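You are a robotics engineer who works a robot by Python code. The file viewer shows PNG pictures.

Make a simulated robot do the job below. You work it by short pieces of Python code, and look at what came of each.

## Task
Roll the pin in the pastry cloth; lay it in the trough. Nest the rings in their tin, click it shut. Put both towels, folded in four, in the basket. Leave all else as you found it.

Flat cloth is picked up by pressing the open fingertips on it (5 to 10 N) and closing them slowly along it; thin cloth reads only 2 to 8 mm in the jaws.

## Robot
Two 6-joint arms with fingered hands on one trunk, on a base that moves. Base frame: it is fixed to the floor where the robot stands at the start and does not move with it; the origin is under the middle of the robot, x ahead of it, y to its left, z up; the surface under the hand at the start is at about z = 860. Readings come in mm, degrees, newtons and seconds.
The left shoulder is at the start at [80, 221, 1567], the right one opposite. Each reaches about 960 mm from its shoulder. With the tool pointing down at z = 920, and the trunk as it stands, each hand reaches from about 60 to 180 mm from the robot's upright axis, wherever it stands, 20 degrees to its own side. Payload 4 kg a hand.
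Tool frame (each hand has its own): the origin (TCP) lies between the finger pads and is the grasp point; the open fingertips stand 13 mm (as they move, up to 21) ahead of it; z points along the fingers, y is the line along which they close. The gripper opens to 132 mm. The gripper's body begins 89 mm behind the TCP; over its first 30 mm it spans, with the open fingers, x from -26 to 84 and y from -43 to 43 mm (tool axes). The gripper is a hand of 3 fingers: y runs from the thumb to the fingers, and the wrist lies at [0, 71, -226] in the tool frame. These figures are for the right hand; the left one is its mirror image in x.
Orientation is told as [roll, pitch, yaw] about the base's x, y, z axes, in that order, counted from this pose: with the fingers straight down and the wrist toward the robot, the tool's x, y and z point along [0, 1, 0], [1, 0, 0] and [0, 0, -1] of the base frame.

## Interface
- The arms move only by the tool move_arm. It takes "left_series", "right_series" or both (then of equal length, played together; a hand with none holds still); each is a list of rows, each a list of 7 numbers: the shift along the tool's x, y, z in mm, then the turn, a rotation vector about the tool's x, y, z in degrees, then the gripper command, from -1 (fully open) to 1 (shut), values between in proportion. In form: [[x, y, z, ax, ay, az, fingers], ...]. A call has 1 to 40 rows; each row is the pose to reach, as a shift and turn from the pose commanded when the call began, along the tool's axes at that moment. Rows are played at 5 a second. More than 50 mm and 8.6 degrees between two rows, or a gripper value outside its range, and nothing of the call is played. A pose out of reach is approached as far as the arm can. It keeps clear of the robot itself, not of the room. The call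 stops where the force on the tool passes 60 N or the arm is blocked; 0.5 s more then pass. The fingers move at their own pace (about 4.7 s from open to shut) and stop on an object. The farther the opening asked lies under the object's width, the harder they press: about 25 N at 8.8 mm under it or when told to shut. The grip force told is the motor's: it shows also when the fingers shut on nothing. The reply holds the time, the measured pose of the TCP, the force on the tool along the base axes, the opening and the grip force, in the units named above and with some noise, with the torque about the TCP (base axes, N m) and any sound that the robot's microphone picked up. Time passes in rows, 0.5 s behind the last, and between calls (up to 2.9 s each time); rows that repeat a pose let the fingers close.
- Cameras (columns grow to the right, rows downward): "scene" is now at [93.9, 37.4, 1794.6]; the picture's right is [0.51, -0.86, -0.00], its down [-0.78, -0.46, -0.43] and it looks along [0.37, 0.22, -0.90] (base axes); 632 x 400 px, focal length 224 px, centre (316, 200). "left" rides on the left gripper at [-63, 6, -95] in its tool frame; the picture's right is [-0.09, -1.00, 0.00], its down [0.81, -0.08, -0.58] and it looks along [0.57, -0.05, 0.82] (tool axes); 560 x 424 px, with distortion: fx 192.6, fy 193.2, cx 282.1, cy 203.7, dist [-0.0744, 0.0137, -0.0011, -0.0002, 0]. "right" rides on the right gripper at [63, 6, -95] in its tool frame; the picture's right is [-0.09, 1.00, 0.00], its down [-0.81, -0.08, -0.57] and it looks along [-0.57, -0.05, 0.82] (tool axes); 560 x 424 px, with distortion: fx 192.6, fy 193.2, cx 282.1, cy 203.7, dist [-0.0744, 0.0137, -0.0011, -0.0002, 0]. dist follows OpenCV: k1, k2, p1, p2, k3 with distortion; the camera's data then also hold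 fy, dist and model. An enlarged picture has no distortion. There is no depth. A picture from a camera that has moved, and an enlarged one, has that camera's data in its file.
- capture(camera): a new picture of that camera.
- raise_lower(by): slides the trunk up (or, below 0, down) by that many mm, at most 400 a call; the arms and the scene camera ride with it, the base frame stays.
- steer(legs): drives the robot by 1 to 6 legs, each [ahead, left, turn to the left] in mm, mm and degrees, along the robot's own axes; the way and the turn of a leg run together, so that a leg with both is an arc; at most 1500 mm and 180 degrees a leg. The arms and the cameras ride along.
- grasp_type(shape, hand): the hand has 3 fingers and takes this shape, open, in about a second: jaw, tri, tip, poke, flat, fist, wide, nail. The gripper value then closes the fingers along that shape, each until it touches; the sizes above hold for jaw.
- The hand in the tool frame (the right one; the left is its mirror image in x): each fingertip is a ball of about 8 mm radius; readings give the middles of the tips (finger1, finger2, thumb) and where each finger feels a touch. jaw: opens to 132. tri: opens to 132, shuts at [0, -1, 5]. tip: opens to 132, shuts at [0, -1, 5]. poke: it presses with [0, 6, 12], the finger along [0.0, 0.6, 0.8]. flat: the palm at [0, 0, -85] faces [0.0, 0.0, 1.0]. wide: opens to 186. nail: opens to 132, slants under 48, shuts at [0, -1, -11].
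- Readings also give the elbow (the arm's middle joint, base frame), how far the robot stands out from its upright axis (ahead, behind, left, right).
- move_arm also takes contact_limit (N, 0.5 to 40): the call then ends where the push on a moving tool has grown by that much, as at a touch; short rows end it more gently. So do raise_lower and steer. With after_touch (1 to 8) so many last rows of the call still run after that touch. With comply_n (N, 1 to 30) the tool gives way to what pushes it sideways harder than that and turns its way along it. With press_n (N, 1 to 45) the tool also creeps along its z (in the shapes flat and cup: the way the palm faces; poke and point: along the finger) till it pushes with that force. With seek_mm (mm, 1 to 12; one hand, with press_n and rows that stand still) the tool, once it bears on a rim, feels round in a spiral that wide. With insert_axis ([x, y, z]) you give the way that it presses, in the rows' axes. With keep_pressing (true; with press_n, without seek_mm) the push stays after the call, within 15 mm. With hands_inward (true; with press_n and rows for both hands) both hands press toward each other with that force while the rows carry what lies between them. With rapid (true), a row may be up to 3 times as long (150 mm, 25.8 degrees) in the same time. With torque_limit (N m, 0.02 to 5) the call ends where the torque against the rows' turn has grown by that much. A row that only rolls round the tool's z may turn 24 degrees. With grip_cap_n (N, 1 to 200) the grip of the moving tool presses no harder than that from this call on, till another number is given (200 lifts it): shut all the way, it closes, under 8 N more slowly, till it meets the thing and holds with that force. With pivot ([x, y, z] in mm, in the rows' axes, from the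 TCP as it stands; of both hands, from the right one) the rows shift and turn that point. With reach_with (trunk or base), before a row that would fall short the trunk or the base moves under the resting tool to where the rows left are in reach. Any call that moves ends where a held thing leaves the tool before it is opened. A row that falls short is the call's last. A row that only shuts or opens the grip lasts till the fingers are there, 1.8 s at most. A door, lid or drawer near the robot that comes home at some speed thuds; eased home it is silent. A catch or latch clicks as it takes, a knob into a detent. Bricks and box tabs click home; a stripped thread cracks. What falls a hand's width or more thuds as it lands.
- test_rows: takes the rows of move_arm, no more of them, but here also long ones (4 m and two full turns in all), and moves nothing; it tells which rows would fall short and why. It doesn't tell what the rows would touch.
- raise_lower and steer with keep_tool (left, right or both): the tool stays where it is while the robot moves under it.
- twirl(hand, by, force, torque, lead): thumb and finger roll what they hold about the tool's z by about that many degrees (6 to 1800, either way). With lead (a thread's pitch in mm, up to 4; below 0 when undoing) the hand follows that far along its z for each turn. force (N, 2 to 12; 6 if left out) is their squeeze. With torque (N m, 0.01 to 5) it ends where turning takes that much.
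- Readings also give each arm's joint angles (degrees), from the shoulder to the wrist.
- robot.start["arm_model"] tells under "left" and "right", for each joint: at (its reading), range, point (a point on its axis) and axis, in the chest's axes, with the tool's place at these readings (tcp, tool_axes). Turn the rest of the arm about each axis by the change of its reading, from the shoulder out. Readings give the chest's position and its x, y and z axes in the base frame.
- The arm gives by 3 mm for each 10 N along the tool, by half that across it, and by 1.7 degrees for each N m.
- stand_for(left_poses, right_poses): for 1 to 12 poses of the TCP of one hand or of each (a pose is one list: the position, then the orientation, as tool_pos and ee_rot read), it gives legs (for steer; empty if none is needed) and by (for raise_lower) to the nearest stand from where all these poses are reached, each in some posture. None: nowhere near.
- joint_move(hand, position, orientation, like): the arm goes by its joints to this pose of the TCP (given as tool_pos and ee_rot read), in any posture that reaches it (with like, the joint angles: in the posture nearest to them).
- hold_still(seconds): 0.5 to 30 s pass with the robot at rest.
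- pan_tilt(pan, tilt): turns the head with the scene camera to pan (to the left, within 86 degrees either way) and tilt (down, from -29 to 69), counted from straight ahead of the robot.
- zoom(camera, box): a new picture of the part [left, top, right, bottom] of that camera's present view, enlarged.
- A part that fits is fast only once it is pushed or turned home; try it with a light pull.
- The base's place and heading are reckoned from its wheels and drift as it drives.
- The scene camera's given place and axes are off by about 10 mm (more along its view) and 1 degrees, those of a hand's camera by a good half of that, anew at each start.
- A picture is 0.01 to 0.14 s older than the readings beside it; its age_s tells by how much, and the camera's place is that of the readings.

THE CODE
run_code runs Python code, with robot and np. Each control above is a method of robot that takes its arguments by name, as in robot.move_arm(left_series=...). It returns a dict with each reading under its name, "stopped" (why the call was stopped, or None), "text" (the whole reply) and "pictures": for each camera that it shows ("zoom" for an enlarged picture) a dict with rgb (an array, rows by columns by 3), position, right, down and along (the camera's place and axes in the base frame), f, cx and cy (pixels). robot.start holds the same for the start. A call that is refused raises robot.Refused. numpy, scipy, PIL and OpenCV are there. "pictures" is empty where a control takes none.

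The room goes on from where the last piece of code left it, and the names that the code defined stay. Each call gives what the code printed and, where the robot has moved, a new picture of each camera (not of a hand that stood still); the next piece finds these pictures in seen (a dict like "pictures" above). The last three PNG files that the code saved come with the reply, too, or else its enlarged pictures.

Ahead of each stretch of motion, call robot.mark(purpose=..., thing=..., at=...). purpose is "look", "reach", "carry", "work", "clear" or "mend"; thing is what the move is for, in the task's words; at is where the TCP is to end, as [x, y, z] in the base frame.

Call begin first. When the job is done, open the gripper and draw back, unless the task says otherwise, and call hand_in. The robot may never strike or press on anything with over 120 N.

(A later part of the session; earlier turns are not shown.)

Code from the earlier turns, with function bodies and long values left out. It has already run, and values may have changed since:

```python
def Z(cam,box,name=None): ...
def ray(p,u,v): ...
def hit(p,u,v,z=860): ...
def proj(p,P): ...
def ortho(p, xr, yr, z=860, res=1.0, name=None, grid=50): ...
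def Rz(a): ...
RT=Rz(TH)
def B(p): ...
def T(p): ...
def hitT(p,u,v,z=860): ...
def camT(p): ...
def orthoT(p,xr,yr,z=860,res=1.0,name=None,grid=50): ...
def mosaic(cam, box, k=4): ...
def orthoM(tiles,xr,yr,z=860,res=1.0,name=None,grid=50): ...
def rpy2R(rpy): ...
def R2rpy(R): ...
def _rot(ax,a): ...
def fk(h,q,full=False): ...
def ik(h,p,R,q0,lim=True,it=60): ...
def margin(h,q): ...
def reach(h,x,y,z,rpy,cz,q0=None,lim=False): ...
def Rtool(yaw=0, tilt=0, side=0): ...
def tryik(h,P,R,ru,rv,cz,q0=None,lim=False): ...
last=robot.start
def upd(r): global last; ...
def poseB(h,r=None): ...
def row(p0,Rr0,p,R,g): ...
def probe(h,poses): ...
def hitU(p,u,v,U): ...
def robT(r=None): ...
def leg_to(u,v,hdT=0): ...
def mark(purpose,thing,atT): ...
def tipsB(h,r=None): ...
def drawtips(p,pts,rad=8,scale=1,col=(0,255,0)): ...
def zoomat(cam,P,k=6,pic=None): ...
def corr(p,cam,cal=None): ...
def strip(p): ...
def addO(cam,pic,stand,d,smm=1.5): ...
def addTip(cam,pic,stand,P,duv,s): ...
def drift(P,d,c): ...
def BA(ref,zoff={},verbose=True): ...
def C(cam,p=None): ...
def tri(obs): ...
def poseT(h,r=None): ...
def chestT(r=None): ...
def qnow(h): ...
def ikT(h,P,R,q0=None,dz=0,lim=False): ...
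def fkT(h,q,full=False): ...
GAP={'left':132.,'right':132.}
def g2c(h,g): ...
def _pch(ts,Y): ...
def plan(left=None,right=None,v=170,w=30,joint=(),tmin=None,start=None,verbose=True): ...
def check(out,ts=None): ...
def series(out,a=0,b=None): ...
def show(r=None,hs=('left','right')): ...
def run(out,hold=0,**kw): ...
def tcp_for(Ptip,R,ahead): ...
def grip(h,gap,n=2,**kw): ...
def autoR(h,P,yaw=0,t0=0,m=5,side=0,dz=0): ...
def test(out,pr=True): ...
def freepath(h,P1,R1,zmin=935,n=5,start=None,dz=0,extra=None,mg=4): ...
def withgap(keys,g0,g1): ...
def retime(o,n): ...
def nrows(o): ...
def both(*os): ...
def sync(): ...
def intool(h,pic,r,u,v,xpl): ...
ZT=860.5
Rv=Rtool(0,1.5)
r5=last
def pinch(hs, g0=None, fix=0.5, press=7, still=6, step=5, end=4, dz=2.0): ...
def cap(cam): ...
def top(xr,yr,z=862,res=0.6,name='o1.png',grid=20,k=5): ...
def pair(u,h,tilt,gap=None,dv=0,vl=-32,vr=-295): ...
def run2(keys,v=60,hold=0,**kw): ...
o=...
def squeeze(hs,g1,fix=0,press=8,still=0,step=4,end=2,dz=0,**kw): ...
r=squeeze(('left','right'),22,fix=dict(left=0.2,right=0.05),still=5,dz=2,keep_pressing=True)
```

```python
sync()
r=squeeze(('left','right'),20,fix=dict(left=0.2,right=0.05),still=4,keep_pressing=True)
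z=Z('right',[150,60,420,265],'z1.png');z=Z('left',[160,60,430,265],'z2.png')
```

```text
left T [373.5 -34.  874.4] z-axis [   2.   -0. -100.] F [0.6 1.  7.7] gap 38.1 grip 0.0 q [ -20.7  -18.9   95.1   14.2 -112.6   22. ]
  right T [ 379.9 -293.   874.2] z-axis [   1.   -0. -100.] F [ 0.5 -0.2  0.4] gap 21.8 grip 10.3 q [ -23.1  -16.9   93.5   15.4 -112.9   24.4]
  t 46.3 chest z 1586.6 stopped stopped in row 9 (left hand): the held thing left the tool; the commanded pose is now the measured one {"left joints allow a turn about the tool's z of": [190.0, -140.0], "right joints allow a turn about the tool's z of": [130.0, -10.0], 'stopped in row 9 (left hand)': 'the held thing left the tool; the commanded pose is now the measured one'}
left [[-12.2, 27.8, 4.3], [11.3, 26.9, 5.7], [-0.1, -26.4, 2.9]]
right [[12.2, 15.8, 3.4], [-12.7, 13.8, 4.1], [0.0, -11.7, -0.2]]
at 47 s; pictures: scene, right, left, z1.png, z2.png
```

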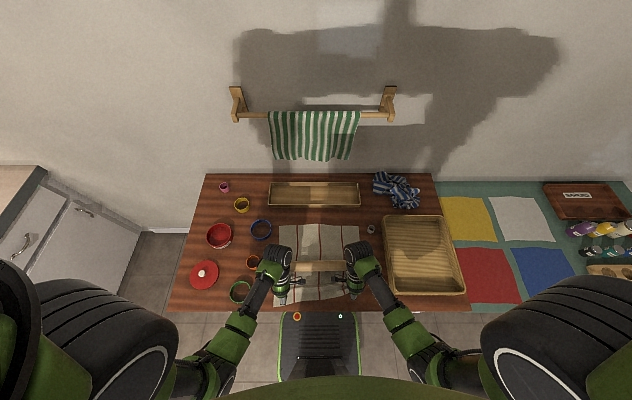

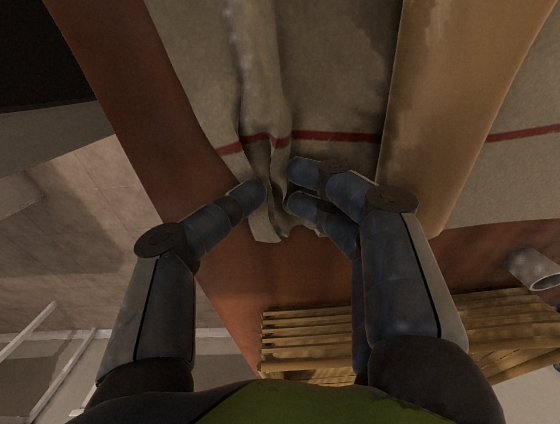

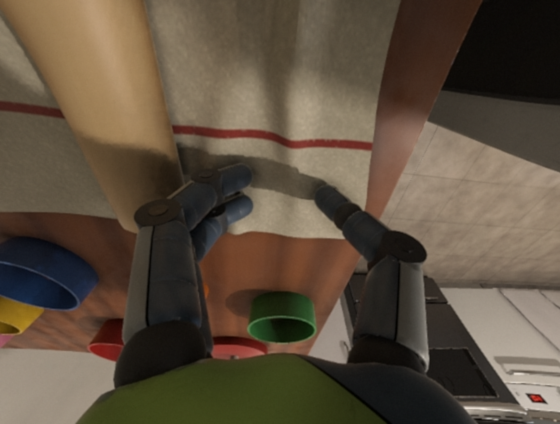

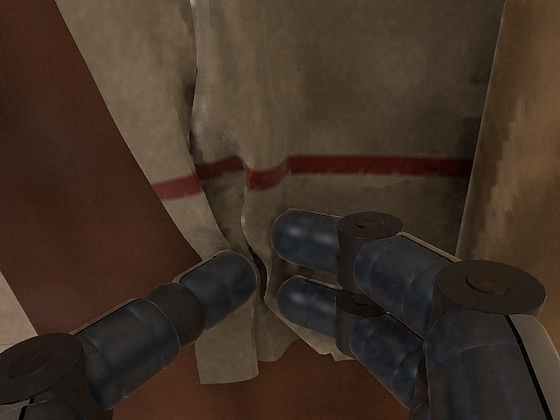

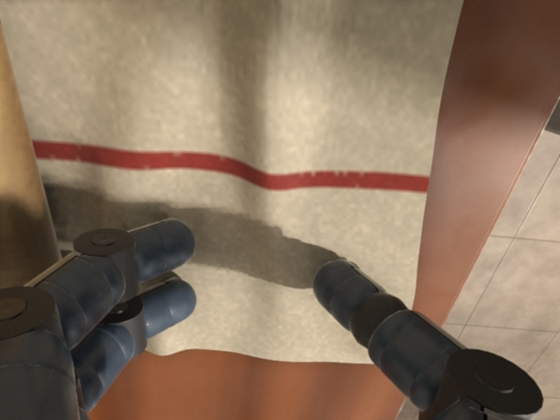

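```python
def tq(h,r=None): return np.array((r or last)[h+'_torque'])@RT
with np.printoptions(precision=3):
    for h in('left','right'):
        print(h,'free',tq(h,r5),np.array(r5[h+'_contact_force'])@RT,'now',tq(h),np.array(last[h+'_contact_force'])@RT,'rpy',R2rpy(poseT(h)[1]),last.get(h+'_touch'))
print(last['text'])
ts=top((270,700),(-440,100));
```

```text
left free [-0.18   0.062  0.03 ] [0.358 1.15  0.8  ] now [-0.154  0.019  0.01 ] [0.636 1.037 7.7  ] rpy [-0.2  -1.    0.05] None
right free [-0.061 -0.018  0.01 ] [-0.073  0.353  0.6  ] now [0.026 0.065 0.   ] [ 0.463 -0.188  0.4  ] rpy [-0.1  -0.6  -0.05] None
time_s: 46.3
left_tool_pos: [358.9, 108.7, 874.4]
left_ee_rot: [-0.2, -1.0, 22.1]
left_contact_force: [0.2, 1.2, 7.7]
left_torque: [-0.15, -0.04, 0.01]
left_finger_gap: 38.1
left_gripper_force: 0.0
left_shape: jaw
left_fingertips: [[-12.2, 27.8, 4.3], [11.3, 26.9, 5.7], [-0.1, -26.4, 2.9]]
left_joint angles: [-20.7, -18.9, 0.0, 95.1, 14.2, -112.6, 22.0]
left_elbow: [97.0, 128.0, 1220.0]
right_tool_pos: [462.1, -128.9, 874.2]
right_ee_rot: [-0.1, -0.6, 22.0]
right_contact_force: [0.5, 0.0, 0.4]
right_torque: [0.0, 0.07, 0.0]
right_finger_gap: 21.8
right_gripper_force: 10.3
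right_shape: jaw
right_fingertips: [[12.2, 15.8, 3.4], [-12.7, 13.8, 4.1], [0.0, -11.7, -0.2]]
right_joint angles: [-23.1, -16.9, 0.0, 93.5, 15.4, -112.9, 24.4]
right_elbow: [295.0, -332.0, 1217.0]
left joints allow a turn about the tool's z of: [190.0, -140.0]
right joints allow a turn about the tool's z of: [130.0, -10.0]
trunk travel left (down, up): [-839.0, 1.0]
robot x, y, heading: [188.3, -103.7, 21.7]
stands out: [380.0, 290.0, 320.0, 320.0]
chest position: [191.0, -105.1, 1586.6]
chest axes: [[0.9283, 0.372, -0.0006], [-0.372, 0.9283, 0.0001], [0.0006, 0.0001, 1.0]]
head pan, tilt: [0.0, 60.0]
stopped in row 9 (left hand): the held thing left the tool; the commanded pose is now the measured one
at 47 s; pictures: o1.png
```

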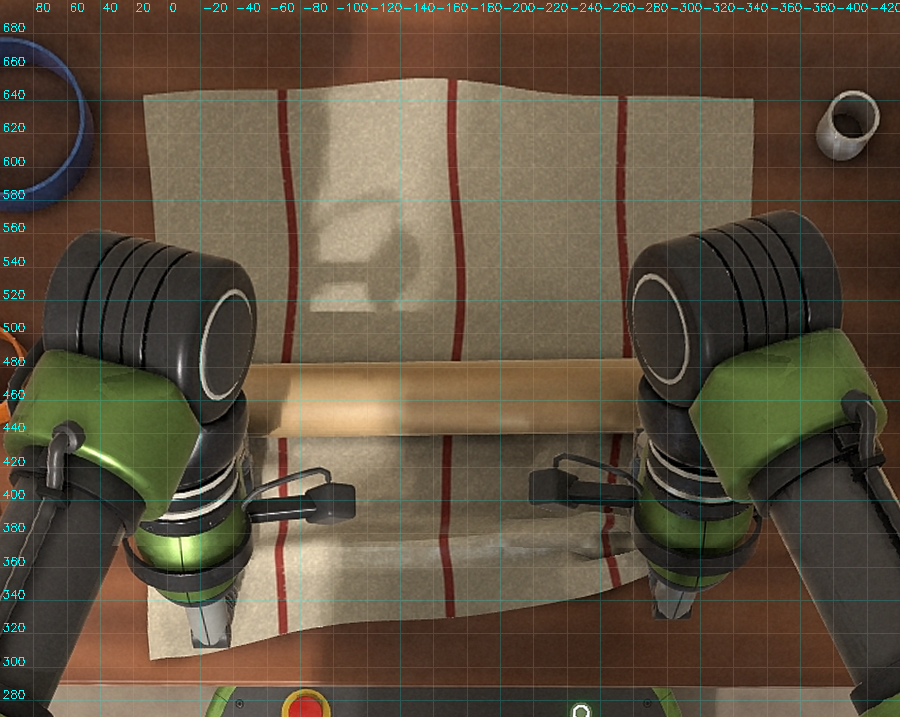

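```python
sync()
r=squeeze(('right',),0,still=1,press=4,end=3)
o=plan(left=[((372,-34,879),Rtool(0,2.5),44),((364,-34,879),Rtool(0,2.2),79)],v=40)
r=run(o,hold=2);f0=np.array(r['left_mean force'])@RT;t0=tq('left')
r=upd(robot.move_arm(left_series=[[0,0,3,0,0,0,g2c('left',79)]]*7,press_n=10,keep_pressing=True));show(r,('left',))
with np.printoptions(precision=3): print(f0,t0,tq('left'),r['left_fingertips'],R2rpy(poseT('left')[1]))
z=Z('right',[150,60,420,265],'z1.png');z=Z('left',[160,60,430,265],'z2.png')
```

```text
right T [ 380.2 -292.5  872.8] z-axis [   1.   -0. -100.] F [ 0.9 -0.4  4.2] gap 4.5 grip 25.0 q [ -23.1  -16.8   93.2   15.4 -112.6   24.3]
  t 51.8 chest z 1586.7 stopped None {'left_mean force': [-0.37, 0.22, 8.34], 'right_mean force': [0.59, -0.07, 3.24], "right joints allow a turn about the tool's z of": [130.0, -20.0]}
right [[11.9, 6.9, 2.8], [-12.3, 7.2, 3.1], [0.5, -4.9, 0.3]]
left rows 8 keys [1, 8] min margin 2.9 at 3 [ -20.9  -19.9   96.7   13.9 -112.1   22.2] ikerr 0.0 max dq 2 end q [ -21.4  -20.6   97.2   14.2 -111.9   22.7] zmin 875 wrist umax 441 zmin 1101
  left T [364.6 -33.4 876.1] z-axis [   4.   -1. -100.] F [1.2 0.1 0.2] gap 80.6 grip 0.0 q [ -21.9  -21.1   97.3   14.4 -110.9   23. ]
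  t 54.0 chest z 1586.7 stopped None {'left_mean force': [1.21, 0.55, 0.34], 'right_mean force': [0.41, -0.17, 4.27], "left joints allow a turn about the tool's z of": [200.0, -130.0]}
  left T [364.  -33.5 875. ] z-axis [   2.   -0. -100.] F [ 0.9  0.5 11.3] gap 80.3 grip 0.0 q [ -21.5  -20.4   96.4   14.6 -111.8   22.7]
  t 55.6 chest z 1586.7 stopped None {'left_mean force': [0.78, 0.97, 12.29], 'left_still pressing with': 10, 'left_touch': [None, None, [1.0, -54.0, 13.9]], 'right_mean force': [0.51, 0.04, 4.48], "left joints allow a turn about the tool's z of": [200.0, -130.0]}
[1.328 0.056 0.34 ] [-0.083  0.088  0.03 ] [-0.014  0.685  0.01 ] [[-12.4, 47.0, 6.2], [12.0, 47.4, 5.4], [-0.1, -49.8, 4.1]] [-0.2  -1.4   0.05]
at 56 s; pictures: scene, right, left, z1.png, z2.png
```

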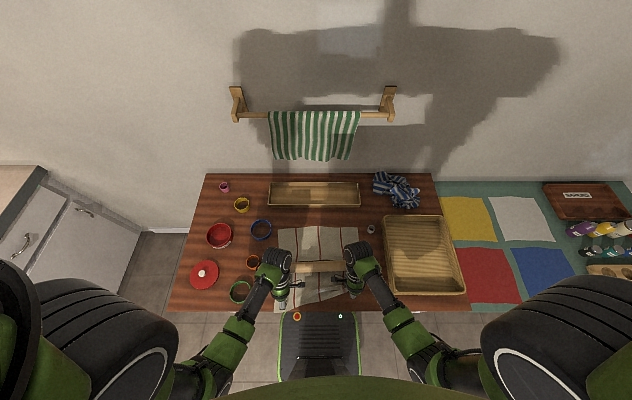

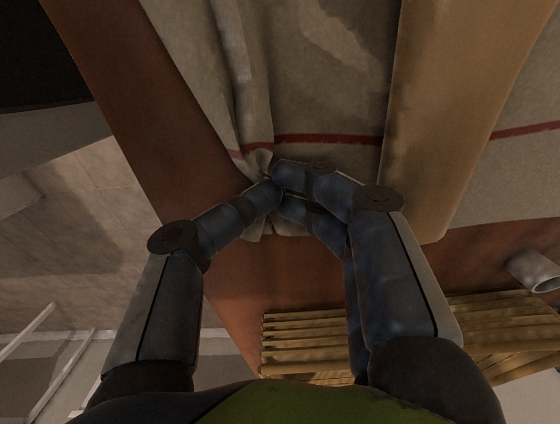

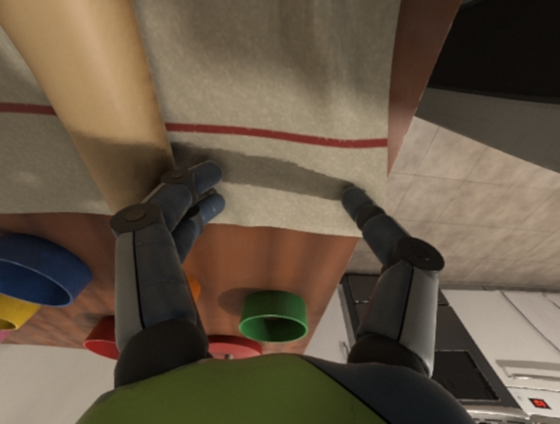

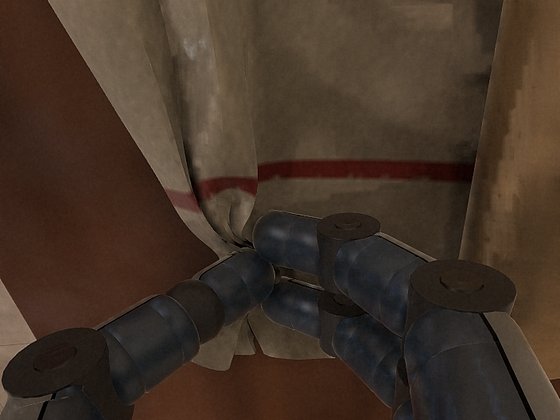

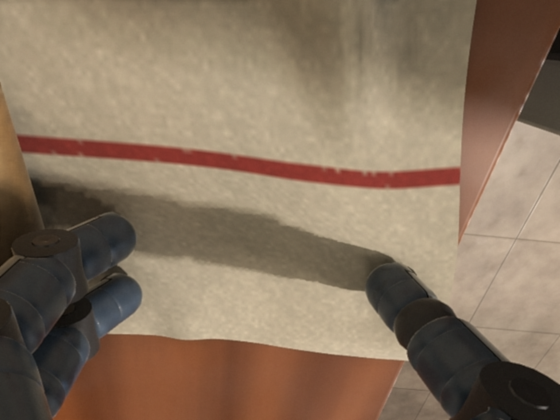

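```python
ts=top((250,700),(-440,100));
orthoT(cap('left'),(250,520),(-150,100),z=862,res=0.5,grid=20,name='o2.png');
```

```text
at 56 s; pictures: o1.png, o2.png
```

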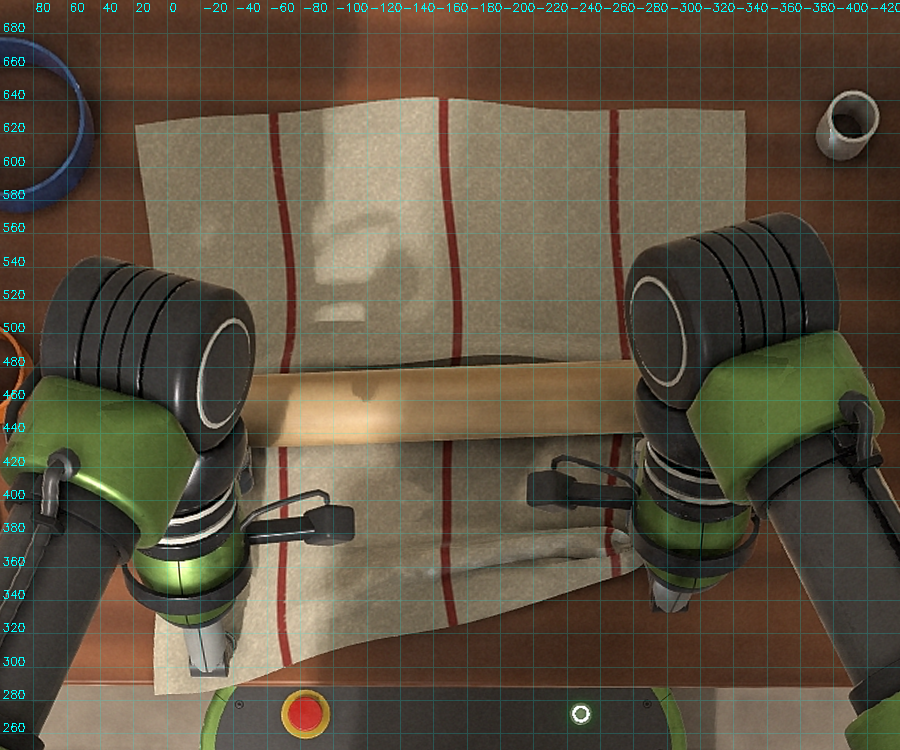

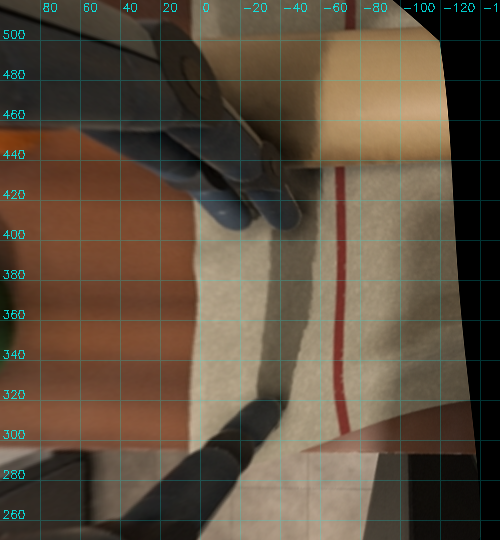

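```python
def squeeze2(h,g1,fix,rx,press=10,still=2,step=4,end=3,**kw):
    g=GAP[h];n=int(np.ceil((g-g1)/step));rows=[[0,0,0,rx(g),0,0,g2c(h,g)]]*still
    for i in range(1,n+1):
        gi=g+(g1-g)*i/n;rows.append([0,float(fix*(g-gi)),0,float(rx(gi)),0,0,g2c(h,gi)])
    rows+=[rows[-1]]*end;GAP[h]=float(g1)
    r=upd(robot.move_arm(**{h+'_series':rows},press_n=press,**kw));show(r,(h,))
    with np.printoptions(precision=2): print(r[h+'_fingertips'],tq(h),R2rpy(poseT(h)[1]))
    return r
GAP['left']=80.
r=squeeze2('left',30,0.35,lambda g:0.7-0.6*(80-g)/50,keep_pressing=True,end=2)
z=Z('left',[160,60,430,265],'z2.png')
```

```text
left T [384.5 -34.7 874.8] z-axis [   4.   -0. -100.] F [ 4.4  0.9 16.2] gap 31.7 grip 0.0 q [ -20.3  -18.1   94.8   13.6 -112.1   21.5]
  t 60.0 chest z 1586.7 stopped None {'left_mean force': [2.34, 2.33, 15.59], 'left_still pressing with': 10, 'left_touch': [None, None, [0.8, -24.3, 13.4]], 'right_mean force': [-0.44, -0.53, 4.05], "left joints allow a turn about the tool's z of": [190.0, -140.0]}
[[-11.1, 25.3, 6.3], [12.2, 24.4, 6.0], [0.2, -23.0, 2.6]] [ 0.01  0.23 -0.01] [-0.2  -2.2  -0.05]
at 61 s; pictures: scene, left, z2.png
```

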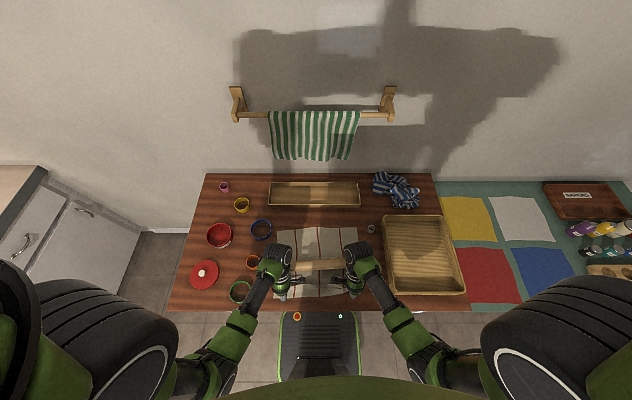

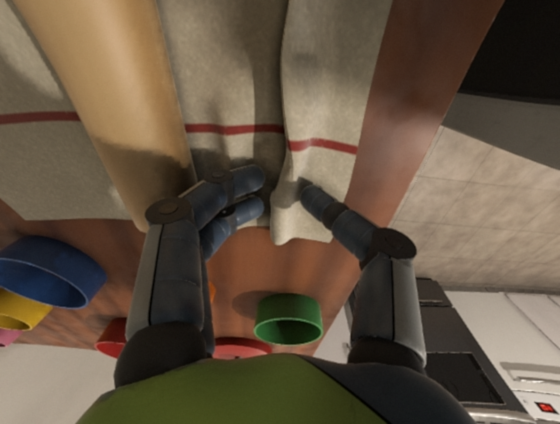

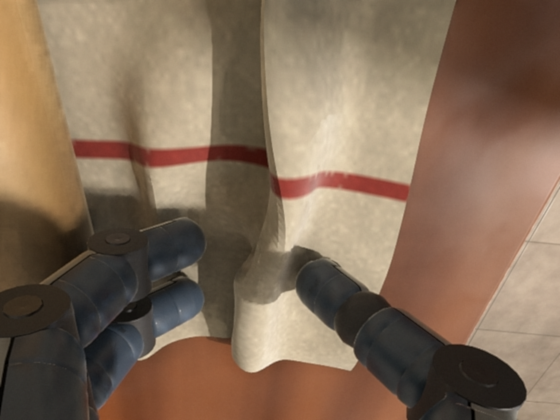

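```python
r=squeeze2('left',0,0.0,lambda g:0.0,press=7,still=0,end=4)
z=Z('left',[160,60,430,265],'z2.png')
```

```text
left T [382.9 -33.8 871.1] z-axis [   4.   -0. -100.] F [0.9 0.7 6.7] gap 9.9 grip 24.9 q [ -20.3  -18.2   94.3   13.4 -111.3   21.4]
  t 63.8 chest z 1586.7 stopped None {'left_mean force': [0.08, 0.68, 6.58], 'right_mean force': [-0.14, -0.57, 3.52], "left joints allow a turn about the tool's z of": [190.0, -140.0]}
[[-13.1, 7.1, 1.6], [12.1, 7.3, 1.8], [0.3, -5.0, -0.7]] [-0.09 -0.05  0.02] [-0.2  -2.4   0.05]
at 64 s; pictures: scene, left, z2.png
```

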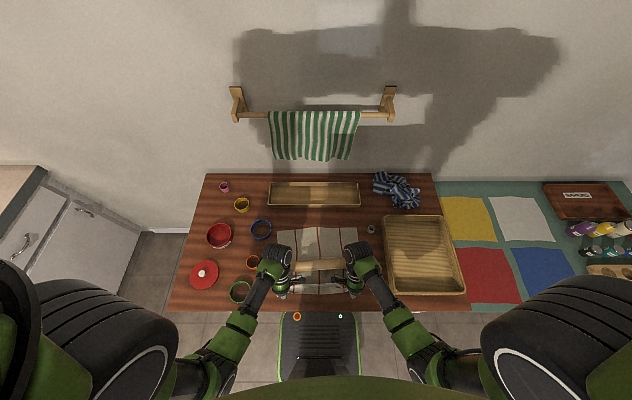

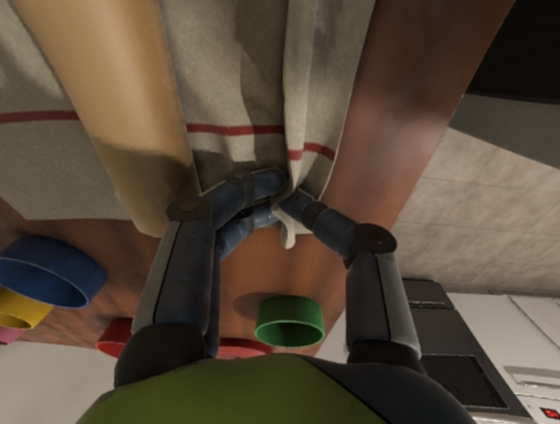

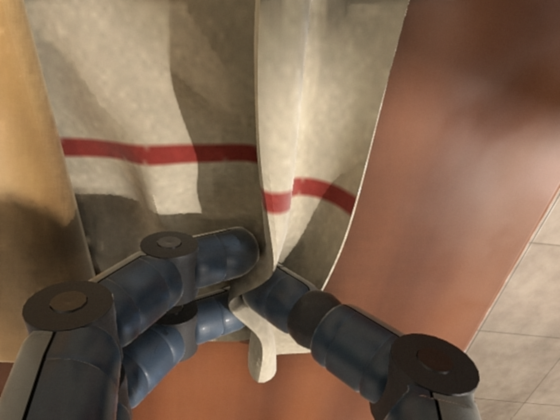

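```python
def pair(u,h,tilt,gap=None,dv=0,vl=-34,vr=-292,dul=0):
    return ((u+dul,vl+dv,ZT+h),Rtool(0,tilt),gap),((u,vr-dv,ZT+h),Rtool(0,tilt),gap)
mark('work','pastry cloth',(402,-292,ZT+52))
r=run2([pair(384,28,4),pair(402,52,9)],v=35)
print(r['left_fingertips'],r['right_fingertips'])
```

```text
left rows 8 keys [3, 8] min margin 2.2 at 4 [ -20.4  -20.    99.9   12.8 -112.8   22.1] ikerr 0.0 max dq 2 end q [ -20.5  -20.9  104.2   11.5 -112.4   22.3] zmin 871 wrist umax 444 zmin 1100
right rows 8 keys [3, 8] min margin 2.3 at 1 [ -23.4  -16.6   93.5   15.4 -112.7   24.6] ikerr 0.0 max dq 2 end q [ -24.3  -19.7  103.4   13.1 -112.1   26. ] zmin 873 wrist umax 448 zmin 1099
  left T [401.  -33.7 910.8] z-axis [ 15.   0. -99.] F [ 0.1  0.4 -0.1] gap 9.6 grip 25.2 q [ -21.3  -21.3  104.4   11.7 -112.1   23.3]
  right T [ 402.1 -292.5  911.7] z-axis [ 15.  -0. -99.] F [ 0.2 -0.2 -0.4] gap 4.2 grip 25.1 q [ -24.1  -20.2  103.8   13.  -112.    25.9]
  t 65.9 chest z 1586.6 stopped None {"left joints allow a turn about the tool's z of": [200.0, -130.0], "right joints allow a turn about the tool's z of": [130.0, -20.0]}
[[-13.1, 7.1, 1.6], [12.1, 7.3, 1.8], [0.3, -5.0, -0.7]] [[11.9, 6.9, 2.8], [-12.1, 6.6, 3.3], [-0.4, -3.9, 0.9]]
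at 66 s; pictures: scene, right, left
```

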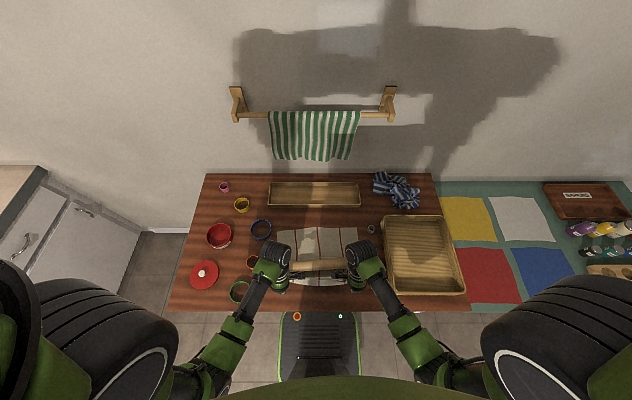

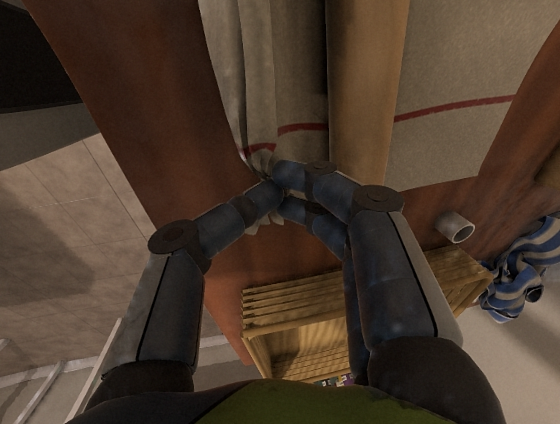

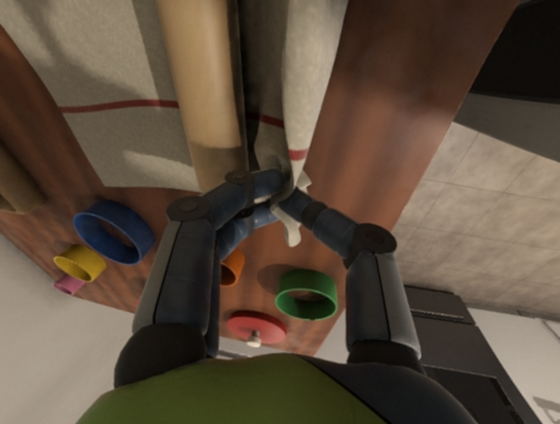

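```python
mark('work','pastry cloth',(480,-292,ZT+62))
r=run2([pair(435,68,13,dul=-3),pair(478,63,14,dul=-4)],v=40)
ts=top((300,700),(-440,100),z=885);
z=Z('right',[150,40,450,267],'z1.png');z=Z('left',[120,40,420,267],'z2.png')
```

```text
left rows 11 keys [5, 11] min margin 2.7 at 1 [ -20.6  -20.8  104.2   11.3 -112.3   22.5] ikerr 0.0 max dq 1 end q [ -16.8  -14.   101.1    8.1 -112.    18.4] zmin 911 wrist umax 488 zmin 1145
right rows 11 keys [5, 11] min margin 2.8 at 1 [ -24.1  -19.6  103.5   12.9 -112.2   25.9] ikerr 0.0 max dq 1 end q [ -19.9  -12.4   99.8    9.1 -111.9   21.3] zmin 912 wrist umax 492 zmin 1146
  left T [474.3 -33.8 923.6] z-axis [ 24.   0. -97.] F [-0.5  0.5  0.3] gap 9.6 grip 24.8 q [ -17.5  -14.5  101.8    8.2 -111.9   19.2]
  right T [ 478.2 -292.   923.5] z-axis [ 24.  -0. -97.] F [-0.2 -0.6  0.8] gap 4.2 grip 25.5 q [ -19.9  -13.2  100.6    9.1 -111.7   21.3]
  t 68.6 chest z 1586.6 stopped None {"left joints allow a turn about the tool's z of": [190.0, -140.0], "right joints allow a turn about the tool's z of": [140.0, -190.0]}
at 69 s; pictures: scene, right, left, o1.png, z1.png, z2.png
```

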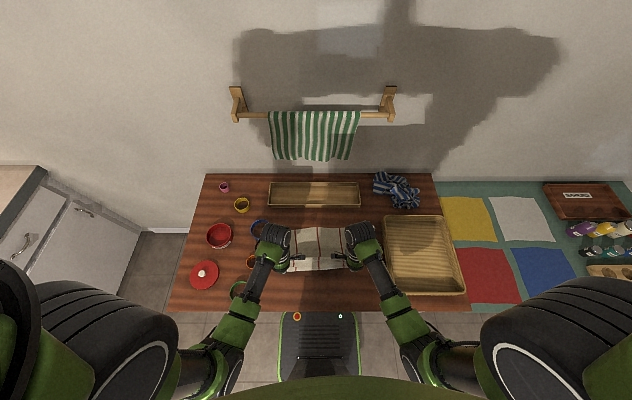

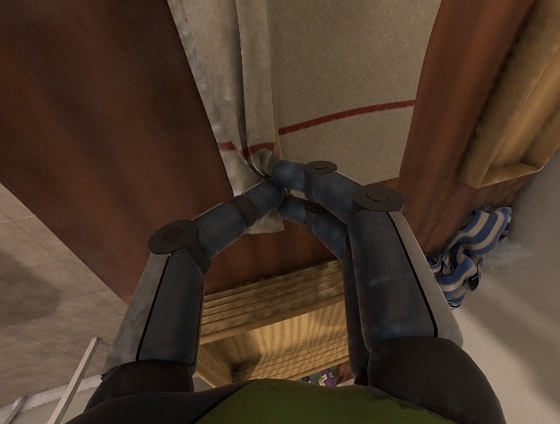

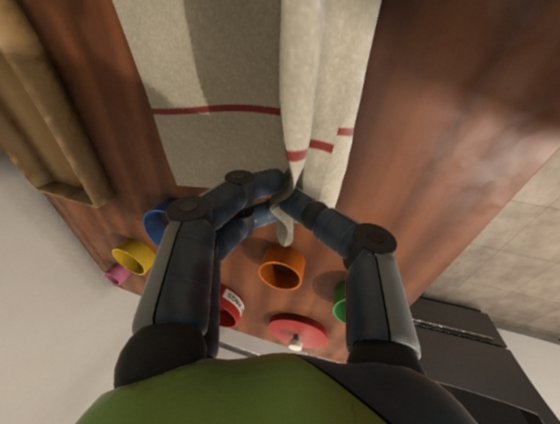

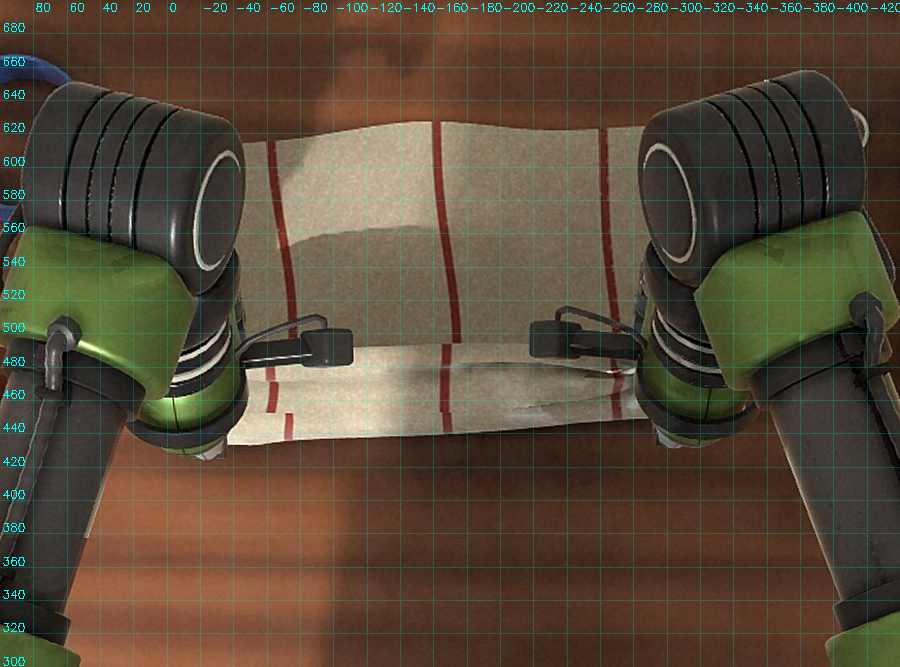

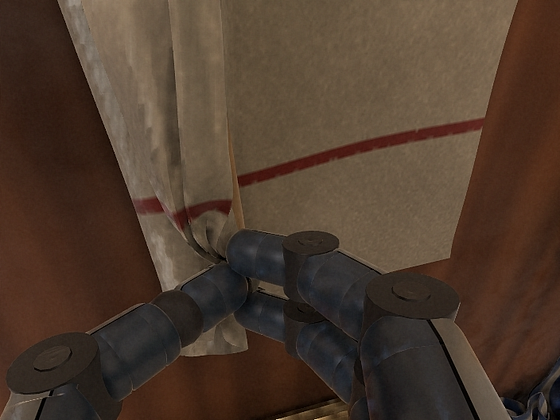

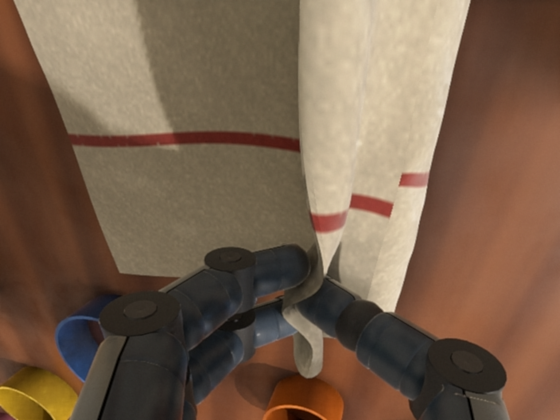

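```python
o=plan(left=[((495,-34,ZT+54),Rtool(0,12),None)],right=[((506,-292,ZT+54),Rtool(0,12),None)],v=25)
r=run(o,hold=1)
ts=top((300,700),(-440,100),z=885);
z=Z('right',[150,40,450,267],'z1.png');z=Z('left',[120,40,420,267],'z2.png')
```

```text
left rows 6 keys [6] min margin 2.0 at 6 [ -15.3   -9.6   95.6    8.  -113.    16.9] ikerr 0.0 max dq 1 end q [ -15.3   -9.6   95.6    8.  -113.    16.9] zmin 914 wrist umax 517 zmin 1150
right rows 6 keys [6] min margin 2.1 at 6 [ -17.8   -7.1   93.3    8.8 -112.9   19.1] ikerr 0.0 max dq 2 end q [ -17.8   -7.1   93.3    8.8 -112.9   19.1] zmin 914 wrist umax 528 zmin 1150
  left T [494.8 -34.7 914.5] z-axis [ 21.   0. -98.] F [-0.3  0.9  0.8] gap 9.6 grip 24.3 q [ -16.1  -10.3   96.5    8.  -112.7   17.8]
  right T [ 506.2 -291.8  914.4] z-axis [ 21.  -0. -98.] F [-0.3 -0.5 -0.1] gap 4.2 grip 25.0 q [ -17.7   -7.8   94.1    8.8 -112.8   19.1]
  t 70.3 chest z 1586.6 stopped None {"left joints allow a turn about the tool's z of": [190.0, -140.0], "right joints allow a turn about the tool's z of": [140.0, -190.0]}
at 70 s; pictures: scene, right, left, o1.png, z1.png, z2.png
```

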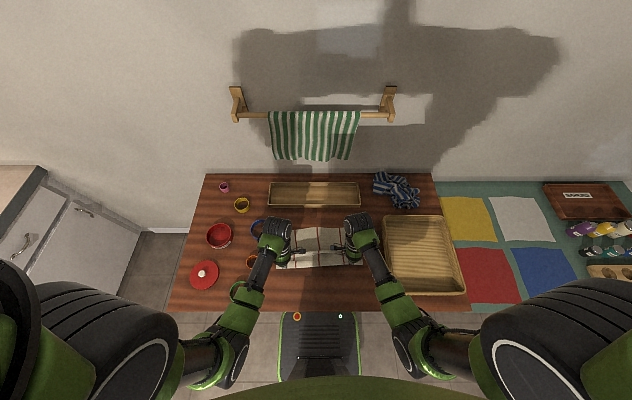

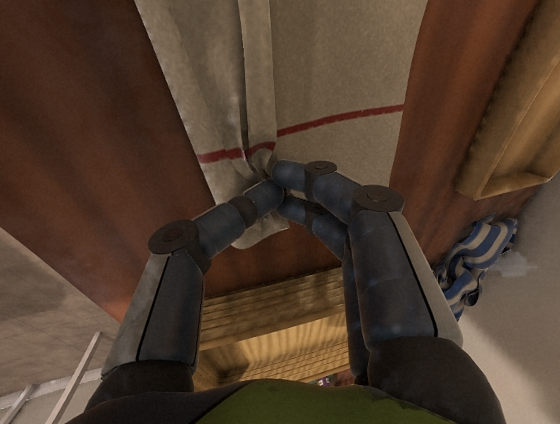

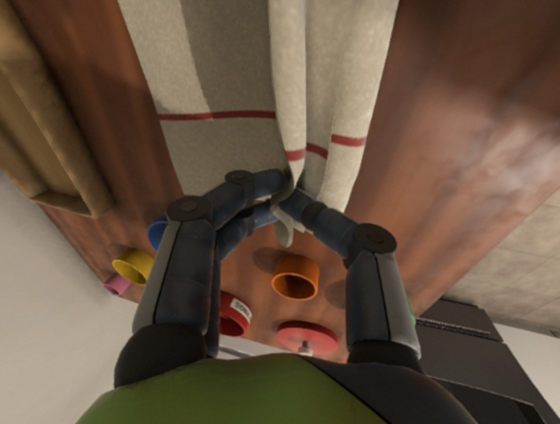

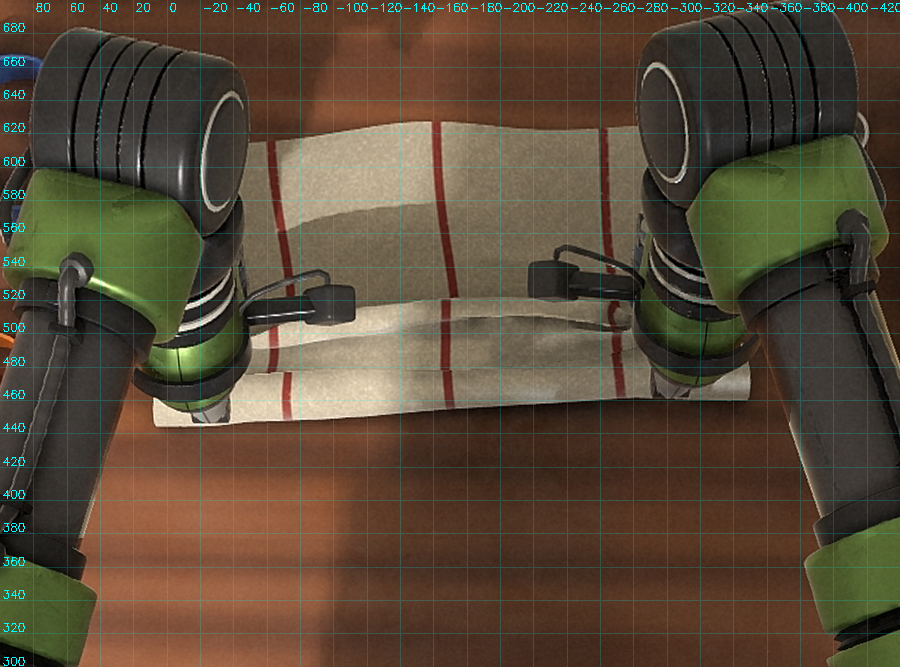

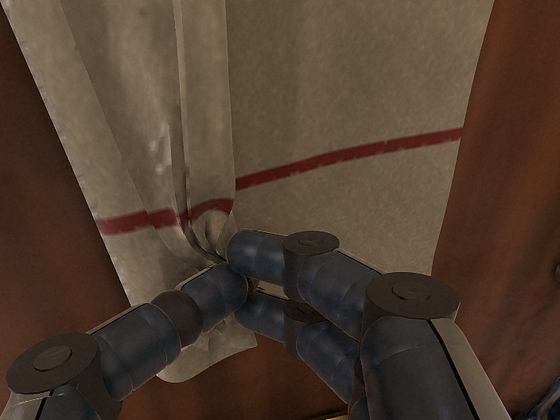

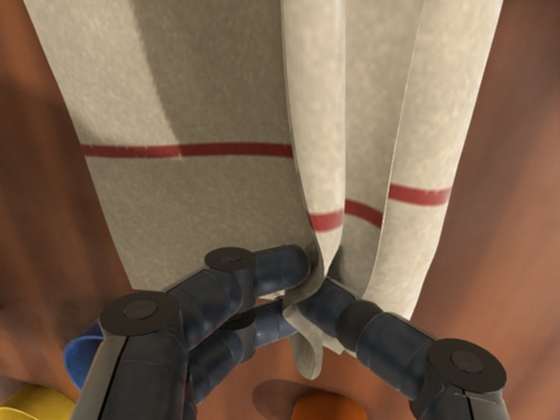

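```python
sync()
rows=lambda h:[[0,g/2-2,min(2,g/10),0,0,0,g2c(h,g)] for g in (14,19,24,29,34,38,38)]
r=upd(robot.move_arm(left_series=rows('left'),right_series=rows('right')));show();sync()
ts=top((400,700),(-440,100),z=885);
z=Z('right',[130,40,430,267],'z1.png');z=Z('left',[140,40,440,267],'z2.png')
```

```text
left T [512.1 -34.7 917.2] z-axis [ 21.   0. -98.] F [1.5 0.  4.2] gap 40.3 grip 0.0 q [ -15.2   -7.7   94.6    7.7 -113.6   16.9]
  right T [ 524.1 -291.2  917.9] z-axis [ 21.  -0. -98.] F [ 2.4 -0.2  5. ] gap 39.7 grip 0.0 q [ -16.9   -5.1   92.1    8.5 -113.7   18.4]
  t 72.3 chest z 1586.7 stopped None {"left joints allow a turn about the tool's z of": [190.0, -150.0], "right joints allow a turn about the tool's z of": [150.0, -190.0]}
at 72 s; pictures: scene, right, left, o1.png, z1.png, z2.png
```

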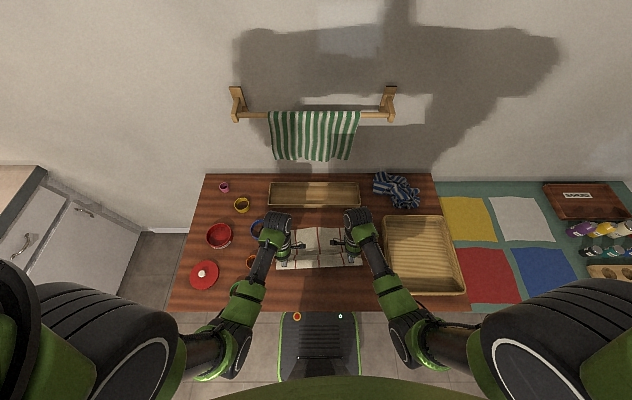

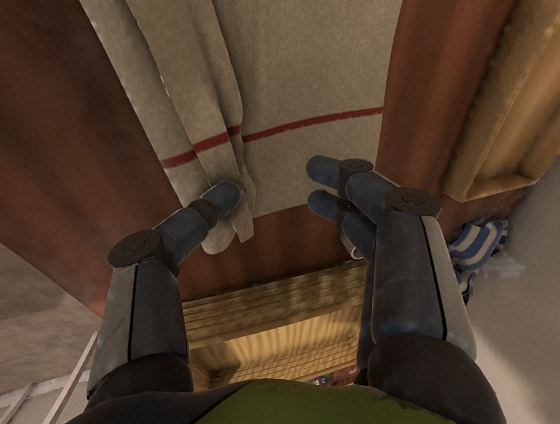

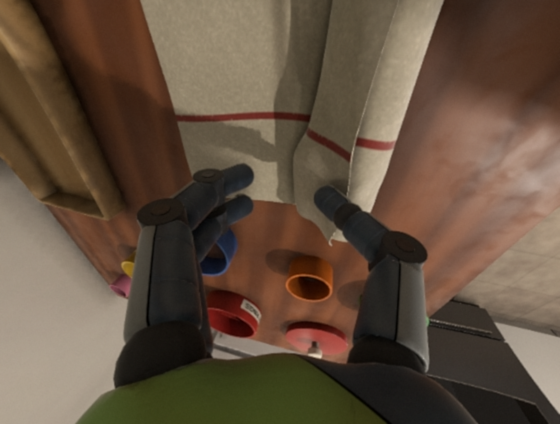

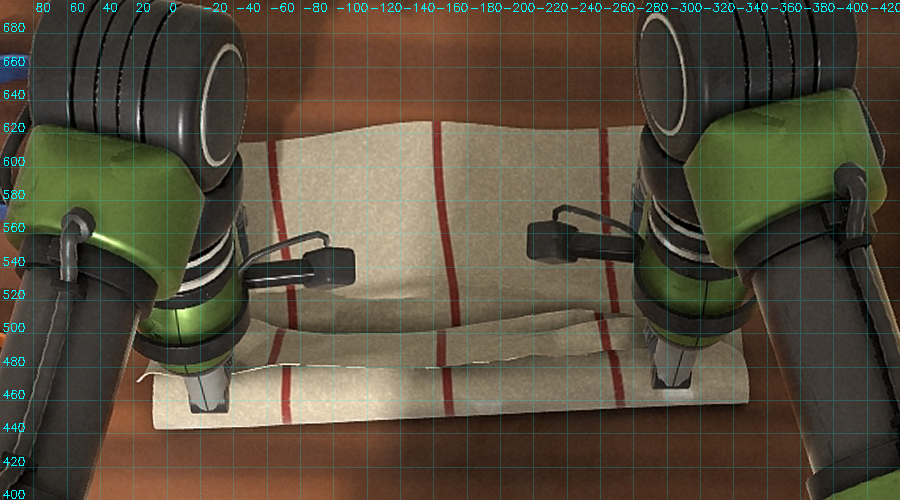

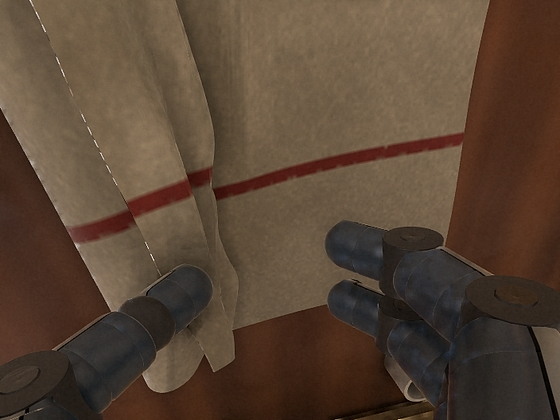

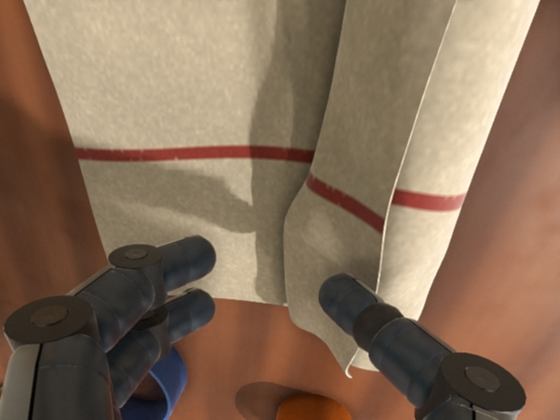

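```python
BETA=13.;GS=8.;RHO=29.5;ZC=883.
def tipoff(R,which,w=25.): return R@np.array([0,w/2,5.0] if which=='f' else [0,-w/2,3.6])
def stroke_pts(uc,v,skew,th0=-33,th1=36,n=16,w=25.,rho=None,zc=None,beta=None):
    rho=rho or RHO;zc=zc or ZC;beta=BETA if beta is None else beta
    R=Rz(skew)@Rtool(0,beta);d=Rz(skew)@np.array([1.,0,0]);b=beta-np.degrees(np.arctan(1.4/w));tc=np.degrees(np.arcsin(w/2/rho))
    a1=tc-b-th0;a2=th1+tc+b;S=a1+a2;P=[]
    s=np.linspace(0,1,n+1);s=0.35*(1-np.cos(np.pi*s))/2+0.65*s
    for a in s*S:
        th,wh=(th0+a,'f') if a<=a1 else (-tc-b+a-a1,'t')
        c=np.array([uc,v,zc])+d*rho*np.radians(a)
        P.append(c+rho*(d*np.sin(np.radians(th))+np.array([0,0,np.cos(np.radians(th))]))-tipoff(R,wh,w))
    return np.array(P),R,rho*np.radians(S)
def to_stroke(ucs,skew,vs=(-45,-285),**kw):
    K={};S={}
    for h,uc,v in zip(('left','right'),ucs,vs):
        P,R,adv=stroke_pts(uc,v,skew,**kw);S[h]=(P,R);P0,_=poseT(h);Ru=Rz(skew)@Rtool(0,BETA+3)
        K[h]=[(P0+[-2,0,11],Ru,max(GS,GAP[h]-14)),([P[0][0]+4,P[0][1],max(P0[2]+11,P[0][2]+14)],Ru,GS),(P[0]+[-0.5,0,1.5],R,GS)]
    o=plan(**K,v=[50,90,40])
    if test(o): run(o)
    print('adv',adv);return S
def do_stroke(S,press=5,still=2):
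    o={}
    for h,(P,R) in S.items():
        P0,R0_=poseT(h);Ps=np.vstack([P0]+[P[0]]*still+list(P[1:]));o[h]=(Ps,np.array([R0_]+[R]*(len(Ps)-1)),np.full(len(Ps),GS))
    check(o);return run(o,press_n=press)
mark('work','pin in the pastry cloth',(540,-285,912))
S=to_stroke((468,481),3.0)
ts=top((400,700),(-440,100),z=885);
z=Z('right',[130,40,430,267],'z1.png');z=Z('left',[140,40,440,267],'z2.png')
```

```text
left rows 10 keys [3, 7, 10] min margin 2.1 at 1 [ -14.9   -8.    95.1    7.7 -112.9   17.3] ikerr 0.0 max dq 3 end q [ -21.4  -17.7  102.    11.6 -108.9   26. ] zmin 911 wrist umax 534 zmin 1147
right rows 10 keys [3, 7, 10] min margin 1.8 at 1 [ -17.3   -5.3   92.6    7.9 -113.2   17.8] ikerr 0.0 max dq 3 end q [ -22.8  -15.    99.9    9.3 -110.4   20.9] zmin 911 wrist umax 546 zmin 1147
  left T [438.4 -46.2 910.1] z-axis [ 23.   1. -97.] F [-0.6  0.8  0.6] gap 7.7 grip 0.1 q [ -21.9  -18.   102.2   11.6 -108.6   26.1]
  right T [ 450.1 -287.5  909.6] z-axis [ 23.   1. -97.] F [-0.2  0.4  0. ] gap 7.7 grip 0.1 q [ -22.6  -15.9  100.5    9.1 -109.7   20.4]
  t 74.9 chest z 1586.6 stopped None {"left joints allow a turn about the tool's z of": [200.0, -130.0], "right joints allow a turn about the tool's z of": [140.0, -190.0]}
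adv 61.342100218894814
at 75 s; pictures: scene, right, left, o1.png, z1.png, z2.png
```

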